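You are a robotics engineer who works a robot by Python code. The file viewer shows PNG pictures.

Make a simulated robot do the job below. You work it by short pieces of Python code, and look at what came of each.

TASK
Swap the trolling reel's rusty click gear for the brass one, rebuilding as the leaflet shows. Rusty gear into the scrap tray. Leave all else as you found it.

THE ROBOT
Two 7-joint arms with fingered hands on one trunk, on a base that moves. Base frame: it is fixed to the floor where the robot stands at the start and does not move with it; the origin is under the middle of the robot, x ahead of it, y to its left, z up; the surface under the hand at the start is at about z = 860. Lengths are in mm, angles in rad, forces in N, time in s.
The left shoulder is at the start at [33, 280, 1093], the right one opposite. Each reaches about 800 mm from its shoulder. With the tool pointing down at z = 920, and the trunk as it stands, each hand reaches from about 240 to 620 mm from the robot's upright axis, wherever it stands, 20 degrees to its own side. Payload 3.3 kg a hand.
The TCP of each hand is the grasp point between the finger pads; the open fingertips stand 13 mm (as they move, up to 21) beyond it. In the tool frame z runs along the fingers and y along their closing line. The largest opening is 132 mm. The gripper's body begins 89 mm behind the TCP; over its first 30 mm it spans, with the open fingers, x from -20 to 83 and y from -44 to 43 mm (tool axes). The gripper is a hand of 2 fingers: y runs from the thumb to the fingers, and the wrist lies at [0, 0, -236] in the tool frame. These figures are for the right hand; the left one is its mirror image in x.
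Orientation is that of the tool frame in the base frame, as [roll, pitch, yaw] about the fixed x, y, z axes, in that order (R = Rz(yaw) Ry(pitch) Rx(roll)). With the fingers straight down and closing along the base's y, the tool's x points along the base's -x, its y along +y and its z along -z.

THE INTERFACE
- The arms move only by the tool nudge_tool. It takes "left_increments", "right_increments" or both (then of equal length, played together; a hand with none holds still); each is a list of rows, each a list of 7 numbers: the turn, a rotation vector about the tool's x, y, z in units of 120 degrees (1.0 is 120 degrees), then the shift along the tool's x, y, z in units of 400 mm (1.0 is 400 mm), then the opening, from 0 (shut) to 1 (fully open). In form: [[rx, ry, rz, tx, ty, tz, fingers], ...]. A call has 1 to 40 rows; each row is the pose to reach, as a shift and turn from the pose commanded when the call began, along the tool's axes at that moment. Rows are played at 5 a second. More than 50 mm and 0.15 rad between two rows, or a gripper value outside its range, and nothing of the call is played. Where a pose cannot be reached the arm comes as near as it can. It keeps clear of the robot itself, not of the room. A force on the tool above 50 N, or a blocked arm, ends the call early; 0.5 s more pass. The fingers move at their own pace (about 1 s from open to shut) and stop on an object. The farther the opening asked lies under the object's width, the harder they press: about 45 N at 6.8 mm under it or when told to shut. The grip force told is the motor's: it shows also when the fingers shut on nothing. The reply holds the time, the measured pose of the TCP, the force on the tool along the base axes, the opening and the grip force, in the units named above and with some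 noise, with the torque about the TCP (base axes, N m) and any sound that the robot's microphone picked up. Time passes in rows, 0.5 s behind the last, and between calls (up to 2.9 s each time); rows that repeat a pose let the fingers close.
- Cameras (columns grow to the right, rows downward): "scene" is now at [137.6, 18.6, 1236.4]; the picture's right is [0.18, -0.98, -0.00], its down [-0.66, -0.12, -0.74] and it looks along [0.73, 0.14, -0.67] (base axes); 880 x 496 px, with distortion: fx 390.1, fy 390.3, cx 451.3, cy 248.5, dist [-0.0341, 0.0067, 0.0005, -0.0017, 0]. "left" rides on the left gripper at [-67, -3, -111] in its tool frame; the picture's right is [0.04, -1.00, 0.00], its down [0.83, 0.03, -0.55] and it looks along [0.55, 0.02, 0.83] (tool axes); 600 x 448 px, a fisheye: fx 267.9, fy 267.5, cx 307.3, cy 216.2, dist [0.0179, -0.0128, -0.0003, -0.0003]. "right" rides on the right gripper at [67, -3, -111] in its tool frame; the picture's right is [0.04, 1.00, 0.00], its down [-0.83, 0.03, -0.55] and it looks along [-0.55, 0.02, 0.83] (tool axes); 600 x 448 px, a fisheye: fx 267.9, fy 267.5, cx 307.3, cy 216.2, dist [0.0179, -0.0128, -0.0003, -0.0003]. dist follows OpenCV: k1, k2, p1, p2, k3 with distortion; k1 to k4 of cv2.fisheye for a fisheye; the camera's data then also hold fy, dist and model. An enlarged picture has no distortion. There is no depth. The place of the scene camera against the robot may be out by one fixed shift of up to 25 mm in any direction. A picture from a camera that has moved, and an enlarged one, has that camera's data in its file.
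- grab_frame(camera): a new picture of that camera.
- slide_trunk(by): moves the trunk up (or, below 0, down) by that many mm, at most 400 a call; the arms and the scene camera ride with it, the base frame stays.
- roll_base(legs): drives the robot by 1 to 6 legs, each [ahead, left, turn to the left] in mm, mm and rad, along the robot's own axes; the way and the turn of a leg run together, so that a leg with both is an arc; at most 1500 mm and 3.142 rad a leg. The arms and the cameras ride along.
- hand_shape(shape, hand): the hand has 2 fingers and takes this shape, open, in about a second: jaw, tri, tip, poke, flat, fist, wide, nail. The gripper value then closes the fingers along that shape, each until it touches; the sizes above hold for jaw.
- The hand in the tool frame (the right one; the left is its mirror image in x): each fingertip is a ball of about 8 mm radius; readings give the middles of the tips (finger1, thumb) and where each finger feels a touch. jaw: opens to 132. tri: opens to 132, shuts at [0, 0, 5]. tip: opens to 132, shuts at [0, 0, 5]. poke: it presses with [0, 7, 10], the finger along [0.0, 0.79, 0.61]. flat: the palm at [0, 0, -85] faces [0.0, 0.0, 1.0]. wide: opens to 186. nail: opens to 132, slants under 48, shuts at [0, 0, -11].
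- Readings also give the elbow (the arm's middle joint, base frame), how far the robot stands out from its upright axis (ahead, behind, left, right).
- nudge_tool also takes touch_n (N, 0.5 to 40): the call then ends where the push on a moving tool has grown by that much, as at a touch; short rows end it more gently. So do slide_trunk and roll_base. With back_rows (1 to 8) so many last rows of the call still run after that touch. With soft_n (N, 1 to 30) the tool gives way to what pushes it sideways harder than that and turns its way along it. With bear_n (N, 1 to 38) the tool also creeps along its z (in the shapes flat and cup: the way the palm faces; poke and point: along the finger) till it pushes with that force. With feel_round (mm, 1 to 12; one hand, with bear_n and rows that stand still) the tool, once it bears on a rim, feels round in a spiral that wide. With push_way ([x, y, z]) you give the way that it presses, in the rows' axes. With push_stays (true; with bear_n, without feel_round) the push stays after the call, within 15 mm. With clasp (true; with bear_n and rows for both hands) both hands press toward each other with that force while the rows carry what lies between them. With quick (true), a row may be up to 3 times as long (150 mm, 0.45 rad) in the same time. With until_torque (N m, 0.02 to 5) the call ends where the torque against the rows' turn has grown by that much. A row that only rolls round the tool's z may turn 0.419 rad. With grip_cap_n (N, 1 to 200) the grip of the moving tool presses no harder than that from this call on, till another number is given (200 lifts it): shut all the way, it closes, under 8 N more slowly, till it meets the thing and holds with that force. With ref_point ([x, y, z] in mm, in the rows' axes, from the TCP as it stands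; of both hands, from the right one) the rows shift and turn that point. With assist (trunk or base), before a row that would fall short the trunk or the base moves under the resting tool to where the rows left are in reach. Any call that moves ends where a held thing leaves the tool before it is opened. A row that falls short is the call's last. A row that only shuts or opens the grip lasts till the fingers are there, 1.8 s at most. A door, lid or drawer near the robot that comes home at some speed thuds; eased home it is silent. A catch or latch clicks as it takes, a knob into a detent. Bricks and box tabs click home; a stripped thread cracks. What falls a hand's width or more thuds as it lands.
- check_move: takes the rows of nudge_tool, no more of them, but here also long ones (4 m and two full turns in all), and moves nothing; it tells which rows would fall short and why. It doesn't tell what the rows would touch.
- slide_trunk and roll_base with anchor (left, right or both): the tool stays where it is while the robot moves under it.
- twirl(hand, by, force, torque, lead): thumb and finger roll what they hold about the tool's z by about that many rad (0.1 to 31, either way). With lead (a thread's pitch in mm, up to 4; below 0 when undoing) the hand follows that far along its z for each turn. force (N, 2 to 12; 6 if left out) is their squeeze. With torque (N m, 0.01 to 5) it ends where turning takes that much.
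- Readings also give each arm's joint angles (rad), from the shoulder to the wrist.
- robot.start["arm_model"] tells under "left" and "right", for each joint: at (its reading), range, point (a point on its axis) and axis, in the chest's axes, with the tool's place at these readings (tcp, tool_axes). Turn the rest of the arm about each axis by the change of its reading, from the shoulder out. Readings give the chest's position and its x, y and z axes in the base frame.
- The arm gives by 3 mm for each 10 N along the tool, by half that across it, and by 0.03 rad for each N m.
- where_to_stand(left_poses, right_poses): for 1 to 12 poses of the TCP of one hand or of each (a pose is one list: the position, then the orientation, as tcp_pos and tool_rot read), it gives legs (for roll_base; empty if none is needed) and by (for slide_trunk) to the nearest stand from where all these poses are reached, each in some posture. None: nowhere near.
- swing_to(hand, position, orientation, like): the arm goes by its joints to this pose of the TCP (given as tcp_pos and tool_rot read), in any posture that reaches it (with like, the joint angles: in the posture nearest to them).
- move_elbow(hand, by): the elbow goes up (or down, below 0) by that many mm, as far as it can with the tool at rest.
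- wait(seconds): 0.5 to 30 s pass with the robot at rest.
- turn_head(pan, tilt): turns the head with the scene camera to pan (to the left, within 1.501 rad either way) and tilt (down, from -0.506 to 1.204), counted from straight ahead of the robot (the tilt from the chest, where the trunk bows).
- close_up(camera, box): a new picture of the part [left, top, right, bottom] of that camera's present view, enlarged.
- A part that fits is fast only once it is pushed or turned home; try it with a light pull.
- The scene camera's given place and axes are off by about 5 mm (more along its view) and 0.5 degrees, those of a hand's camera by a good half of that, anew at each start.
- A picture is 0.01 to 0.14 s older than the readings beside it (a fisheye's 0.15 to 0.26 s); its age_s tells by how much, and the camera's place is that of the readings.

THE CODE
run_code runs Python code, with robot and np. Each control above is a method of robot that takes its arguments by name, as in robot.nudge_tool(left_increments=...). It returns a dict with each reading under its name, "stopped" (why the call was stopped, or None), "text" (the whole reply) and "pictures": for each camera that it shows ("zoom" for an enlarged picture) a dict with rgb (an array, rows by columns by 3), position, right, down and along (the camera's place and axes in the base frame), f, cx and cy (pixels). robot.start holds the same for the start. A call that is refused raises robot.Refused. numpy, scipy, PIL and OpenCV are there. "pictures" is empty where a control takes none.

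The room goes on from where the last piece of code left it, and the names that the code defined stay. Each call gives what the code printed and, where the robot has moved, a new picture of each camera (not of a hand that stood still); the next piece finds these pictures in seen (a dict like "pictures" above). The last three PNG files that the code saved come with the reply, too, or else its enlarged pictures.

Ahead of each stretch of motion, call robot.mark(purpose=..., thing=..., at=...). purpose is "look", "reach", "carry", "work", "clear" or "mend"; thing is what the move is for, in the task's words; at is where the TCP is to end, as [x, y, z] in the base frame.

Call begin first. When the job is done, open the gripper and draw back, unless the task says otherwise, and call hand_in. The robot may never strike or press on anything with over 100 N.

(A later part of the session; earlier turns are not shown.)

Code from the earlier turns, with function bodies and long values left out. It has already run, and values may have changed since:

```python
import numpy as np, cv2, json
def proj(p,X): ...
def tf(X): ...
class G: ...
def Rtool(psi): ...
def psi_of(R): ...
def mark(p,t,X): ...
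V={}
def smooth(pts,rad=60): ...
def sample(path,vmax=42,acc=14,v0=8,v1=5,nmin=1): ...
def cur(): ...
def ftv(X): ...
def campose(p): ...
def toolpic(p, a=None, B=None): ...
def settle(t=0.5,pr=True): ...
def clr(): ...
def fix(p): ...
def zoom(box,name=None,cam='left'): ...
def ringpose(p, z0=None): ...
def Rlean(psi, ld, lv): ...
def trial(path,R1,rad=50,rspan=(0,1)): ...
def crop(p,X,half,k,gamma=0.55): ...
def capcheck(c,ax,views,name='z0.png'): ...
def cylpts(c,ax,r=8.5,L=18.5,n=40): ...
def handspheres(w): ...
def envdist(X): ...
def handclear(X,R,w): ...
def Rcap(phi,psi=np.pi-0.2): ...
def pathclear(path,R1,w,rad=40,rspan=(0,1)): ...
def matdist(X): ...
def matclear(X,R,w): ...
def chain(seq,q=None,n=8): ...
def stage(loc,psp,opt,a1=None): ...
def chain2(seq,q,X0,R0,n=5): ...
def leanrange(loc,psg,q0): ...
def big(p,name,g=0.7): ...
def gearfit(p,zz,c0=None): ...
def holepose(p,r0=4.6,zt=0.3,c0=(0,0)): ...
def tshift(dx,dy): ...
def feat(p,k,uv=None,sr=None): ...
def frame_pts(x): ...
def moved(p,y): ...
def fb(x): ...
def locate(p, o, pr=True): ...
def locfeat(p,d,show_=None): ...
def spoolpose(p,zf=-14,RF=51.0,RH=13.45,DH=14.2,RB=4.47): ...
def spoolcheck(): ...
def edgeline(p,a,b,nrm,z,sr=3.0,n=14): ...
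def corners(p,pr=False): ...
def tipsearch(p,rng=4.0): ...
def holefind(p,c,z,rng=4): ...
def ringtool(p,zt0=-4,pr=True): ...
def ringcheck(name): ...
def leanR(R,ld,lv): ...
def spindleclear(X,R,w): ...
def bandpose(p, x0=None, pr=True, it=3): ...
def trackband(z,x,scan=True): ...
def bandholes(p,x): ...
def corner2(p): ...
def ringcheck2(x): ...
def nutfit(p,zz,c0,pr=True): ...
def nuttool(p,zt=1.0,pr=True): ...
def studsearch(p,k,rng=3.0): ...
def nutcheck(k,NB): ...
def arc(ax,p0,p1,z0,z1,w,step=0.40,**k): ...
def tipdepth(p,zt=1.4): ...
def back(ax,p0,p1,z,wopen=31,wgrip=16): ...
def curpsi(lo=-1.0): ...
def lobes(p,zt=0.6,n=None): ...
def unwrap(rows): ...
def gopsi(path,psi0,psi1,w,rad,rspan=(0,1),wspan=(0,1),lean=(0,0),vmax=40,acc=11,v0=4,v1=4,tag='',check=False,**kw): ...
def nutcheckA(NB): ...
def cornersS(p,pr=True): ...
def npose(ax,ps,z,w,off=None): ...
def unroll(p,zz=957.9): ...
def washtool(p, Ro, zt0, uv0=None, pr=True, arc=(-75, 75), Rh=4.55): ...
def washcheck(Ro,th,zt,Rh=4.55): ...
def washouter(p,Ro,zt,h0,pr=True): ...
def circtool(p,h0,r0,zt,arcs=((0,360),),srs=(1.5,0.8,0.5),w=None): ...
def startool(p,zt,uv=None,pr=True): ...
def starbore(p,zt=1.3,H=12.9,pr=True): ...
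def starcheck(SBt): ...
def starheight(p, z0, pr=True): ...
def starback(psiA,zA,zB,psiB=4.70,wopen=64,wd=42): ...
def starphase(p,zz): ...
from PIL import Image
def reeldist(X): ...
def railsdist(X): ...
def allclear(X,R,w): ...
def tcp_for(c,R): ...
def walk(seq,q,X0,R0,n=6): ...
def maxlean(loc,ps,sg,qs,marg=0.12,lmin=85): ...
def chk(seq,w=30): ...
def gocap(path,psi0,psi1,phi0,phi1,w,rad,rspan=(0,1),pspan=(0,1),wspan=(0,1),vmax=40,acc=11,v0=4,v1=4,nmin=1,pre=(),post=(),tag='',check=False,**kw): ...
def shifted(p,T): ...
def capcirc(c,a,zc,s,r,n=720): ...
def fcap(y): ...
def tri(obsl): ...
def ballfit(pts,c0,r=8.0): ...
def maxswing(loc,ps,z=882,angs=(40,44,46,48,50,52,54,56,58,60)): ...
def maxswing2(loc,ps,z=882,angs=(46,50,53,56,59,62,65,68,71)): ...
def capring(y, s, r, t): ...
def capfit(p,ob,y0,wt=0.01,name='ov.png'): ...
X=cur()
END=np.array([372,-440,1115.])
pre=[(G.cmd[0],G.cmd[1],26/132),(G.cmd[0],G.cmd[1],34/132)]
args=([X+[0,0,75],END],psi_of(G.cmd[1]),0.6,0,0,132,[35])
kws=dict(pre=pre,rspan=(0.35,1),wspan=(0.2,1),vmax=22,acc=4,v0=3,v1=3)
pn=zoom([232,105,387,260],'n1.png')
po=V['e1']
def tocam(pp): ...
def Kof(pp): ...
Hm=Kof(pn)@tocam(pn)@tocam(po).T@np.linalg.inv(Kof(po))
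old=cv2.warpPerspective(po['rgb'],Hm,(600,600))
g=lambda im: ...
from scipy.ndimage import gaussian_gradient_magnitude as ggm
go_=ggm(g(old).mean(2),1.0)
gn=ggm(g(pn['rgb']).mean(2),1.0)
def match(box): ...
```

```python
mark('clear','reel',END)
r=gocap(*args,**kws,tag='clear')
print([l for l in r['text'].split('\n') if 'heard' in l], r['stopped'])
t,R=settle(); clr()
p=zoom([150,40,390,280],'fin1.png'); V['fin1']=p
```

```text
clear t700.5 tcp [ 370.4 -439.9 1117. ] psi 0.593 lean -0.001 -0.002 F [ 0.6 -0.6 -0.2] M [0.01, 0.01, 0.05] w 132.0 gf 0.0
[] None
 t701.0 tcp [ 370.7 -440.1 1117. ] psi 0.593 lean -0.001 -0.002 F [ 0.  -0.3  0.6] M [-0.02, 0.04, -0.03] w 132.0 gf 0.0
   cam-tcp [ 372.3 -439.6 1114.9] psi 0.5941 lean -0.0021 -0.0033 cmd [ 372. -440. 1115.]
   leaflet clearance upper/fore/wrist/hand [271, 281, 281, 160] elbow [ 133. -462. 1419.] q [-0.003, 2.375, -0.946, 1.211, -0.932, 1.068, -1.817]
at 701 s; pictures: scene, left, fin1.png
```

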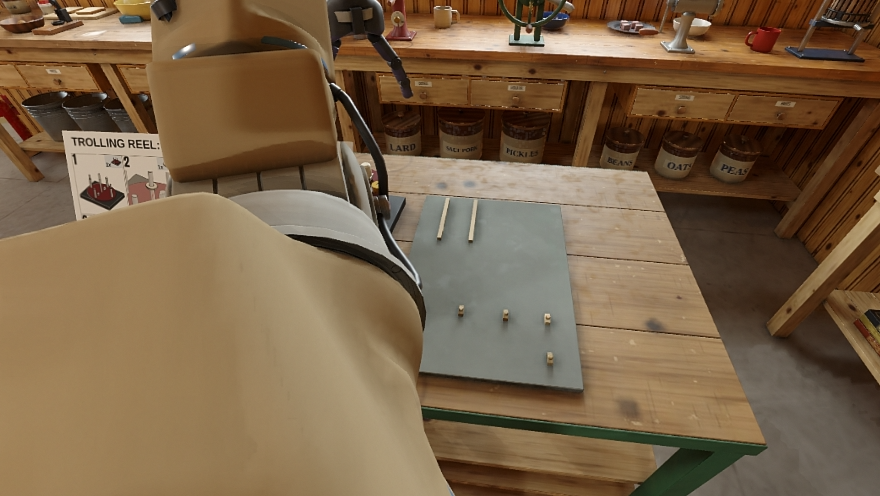

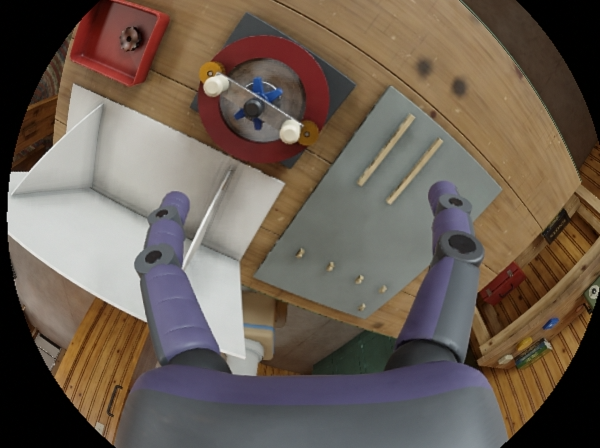

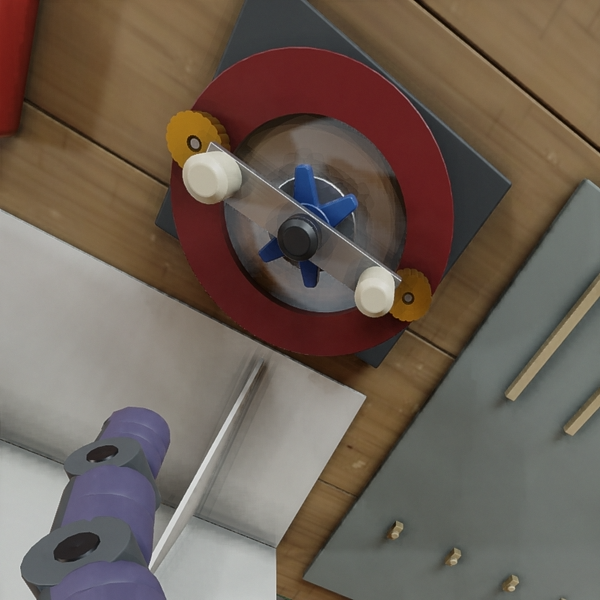

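```python
p=zoom([65,0,185,110],'fin_tray.png'); big(p,'fin_tray.png',0.7)
p=zoom([190,25,340,175],'fin_reel.png'); big(p,'fin_reel.png',0.7)
pa=fix(V['a']); pn=G.pic
def plan(pp,z=862):
    dd,vv=np.meshgrid(np.arange(520,30,-1.),np.arange(-80,-820,-1.),indexing='ij')
    uv=proj(pp,ftv(np.c_[dd.ravel(),vv.ravel(),np.full(dd.size,z)])).reshape(*dd.shape,2).astype(np.float32)
    return cv2.remap(pp['rgb'],uv[...,0],uv[...,1],cv2.INTER_LINEAR)
Image.fromarray(np.vstack([plan(pa),plan(pn)])).resize((1110,1470),Image.LANCZOS).save('fin_plan.png')
print(G.st['left_gripper_width'],G.st['right_gripper_width'])
```

```text
Traceback (most recent call last):
  File "code289", line 3, in <module>
    pa=fix(V['a']); pn=G.pic
  File "code59", line 5, in fix
    q=dict(p); q['position']=np.array(p['position'])-OFF*np.array(p['along']); q['fixed']=True; return q
                                      ~^^^^^^^^^^^^
KeyError: 'position'
at 701 s; pictures: fin_tray.png, fin_reel.png
```

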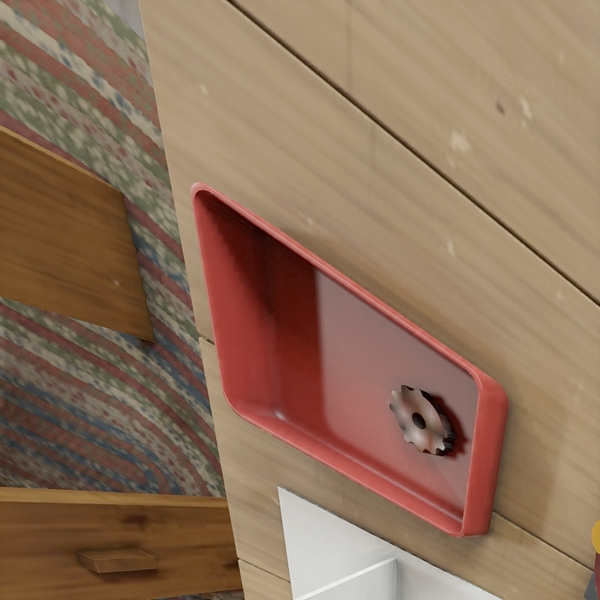

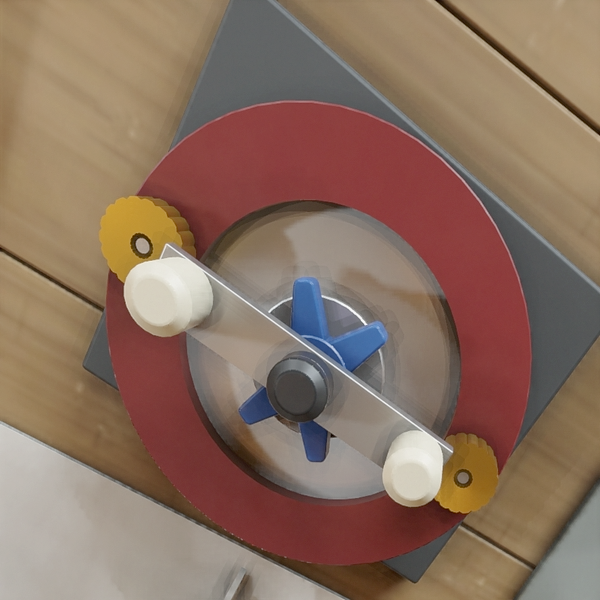

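```python
print(list(V['a'].keys()))
pa=fix(V['a']['left']); pn=G.pic
def plan(pp,z=862):
    dd,vv=np.meshgrid(np.arange(520,30,-1.),np.arange(-80,-820,-1.),indexing='ij')
    uv=proj(pp,ftv(np.c_[dd.ravel(),vv.ravel(),np.full(dd.size,z)])).reshape(*dd.shape,2).astype(np.float32)
    return cv2.remap(pp['rgb'],uv[...,0],uv[...,1],cv2.INTER_LINEAR)
Image.fromarray(np.vstack([plan(pa),plan(pn)])).resize((1110,1470),Image.LANCZOS).save('fin_plan.png')
print(G.st['left_gripper_width'],G.st['right_gripper_width'])
```

```text
['scene', 'right', 'left']
132.0 132.0
at 701 s; pictures: fin_plan.png
```

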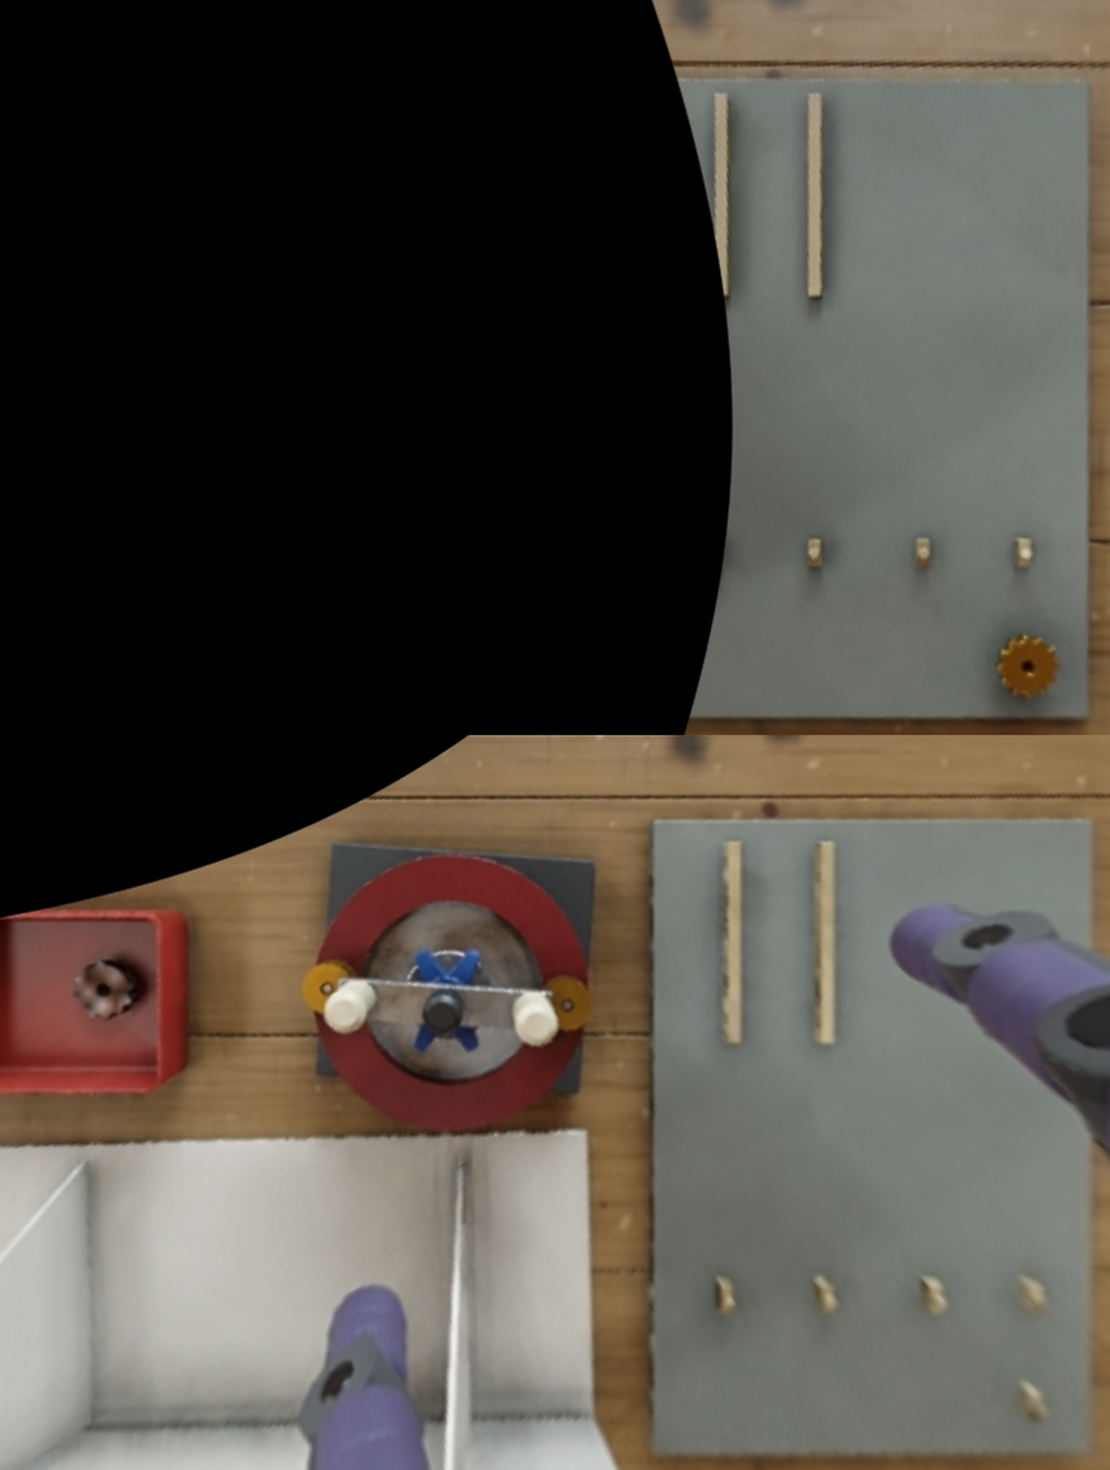

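Request:
hand_in()

```text
Handed in.
```

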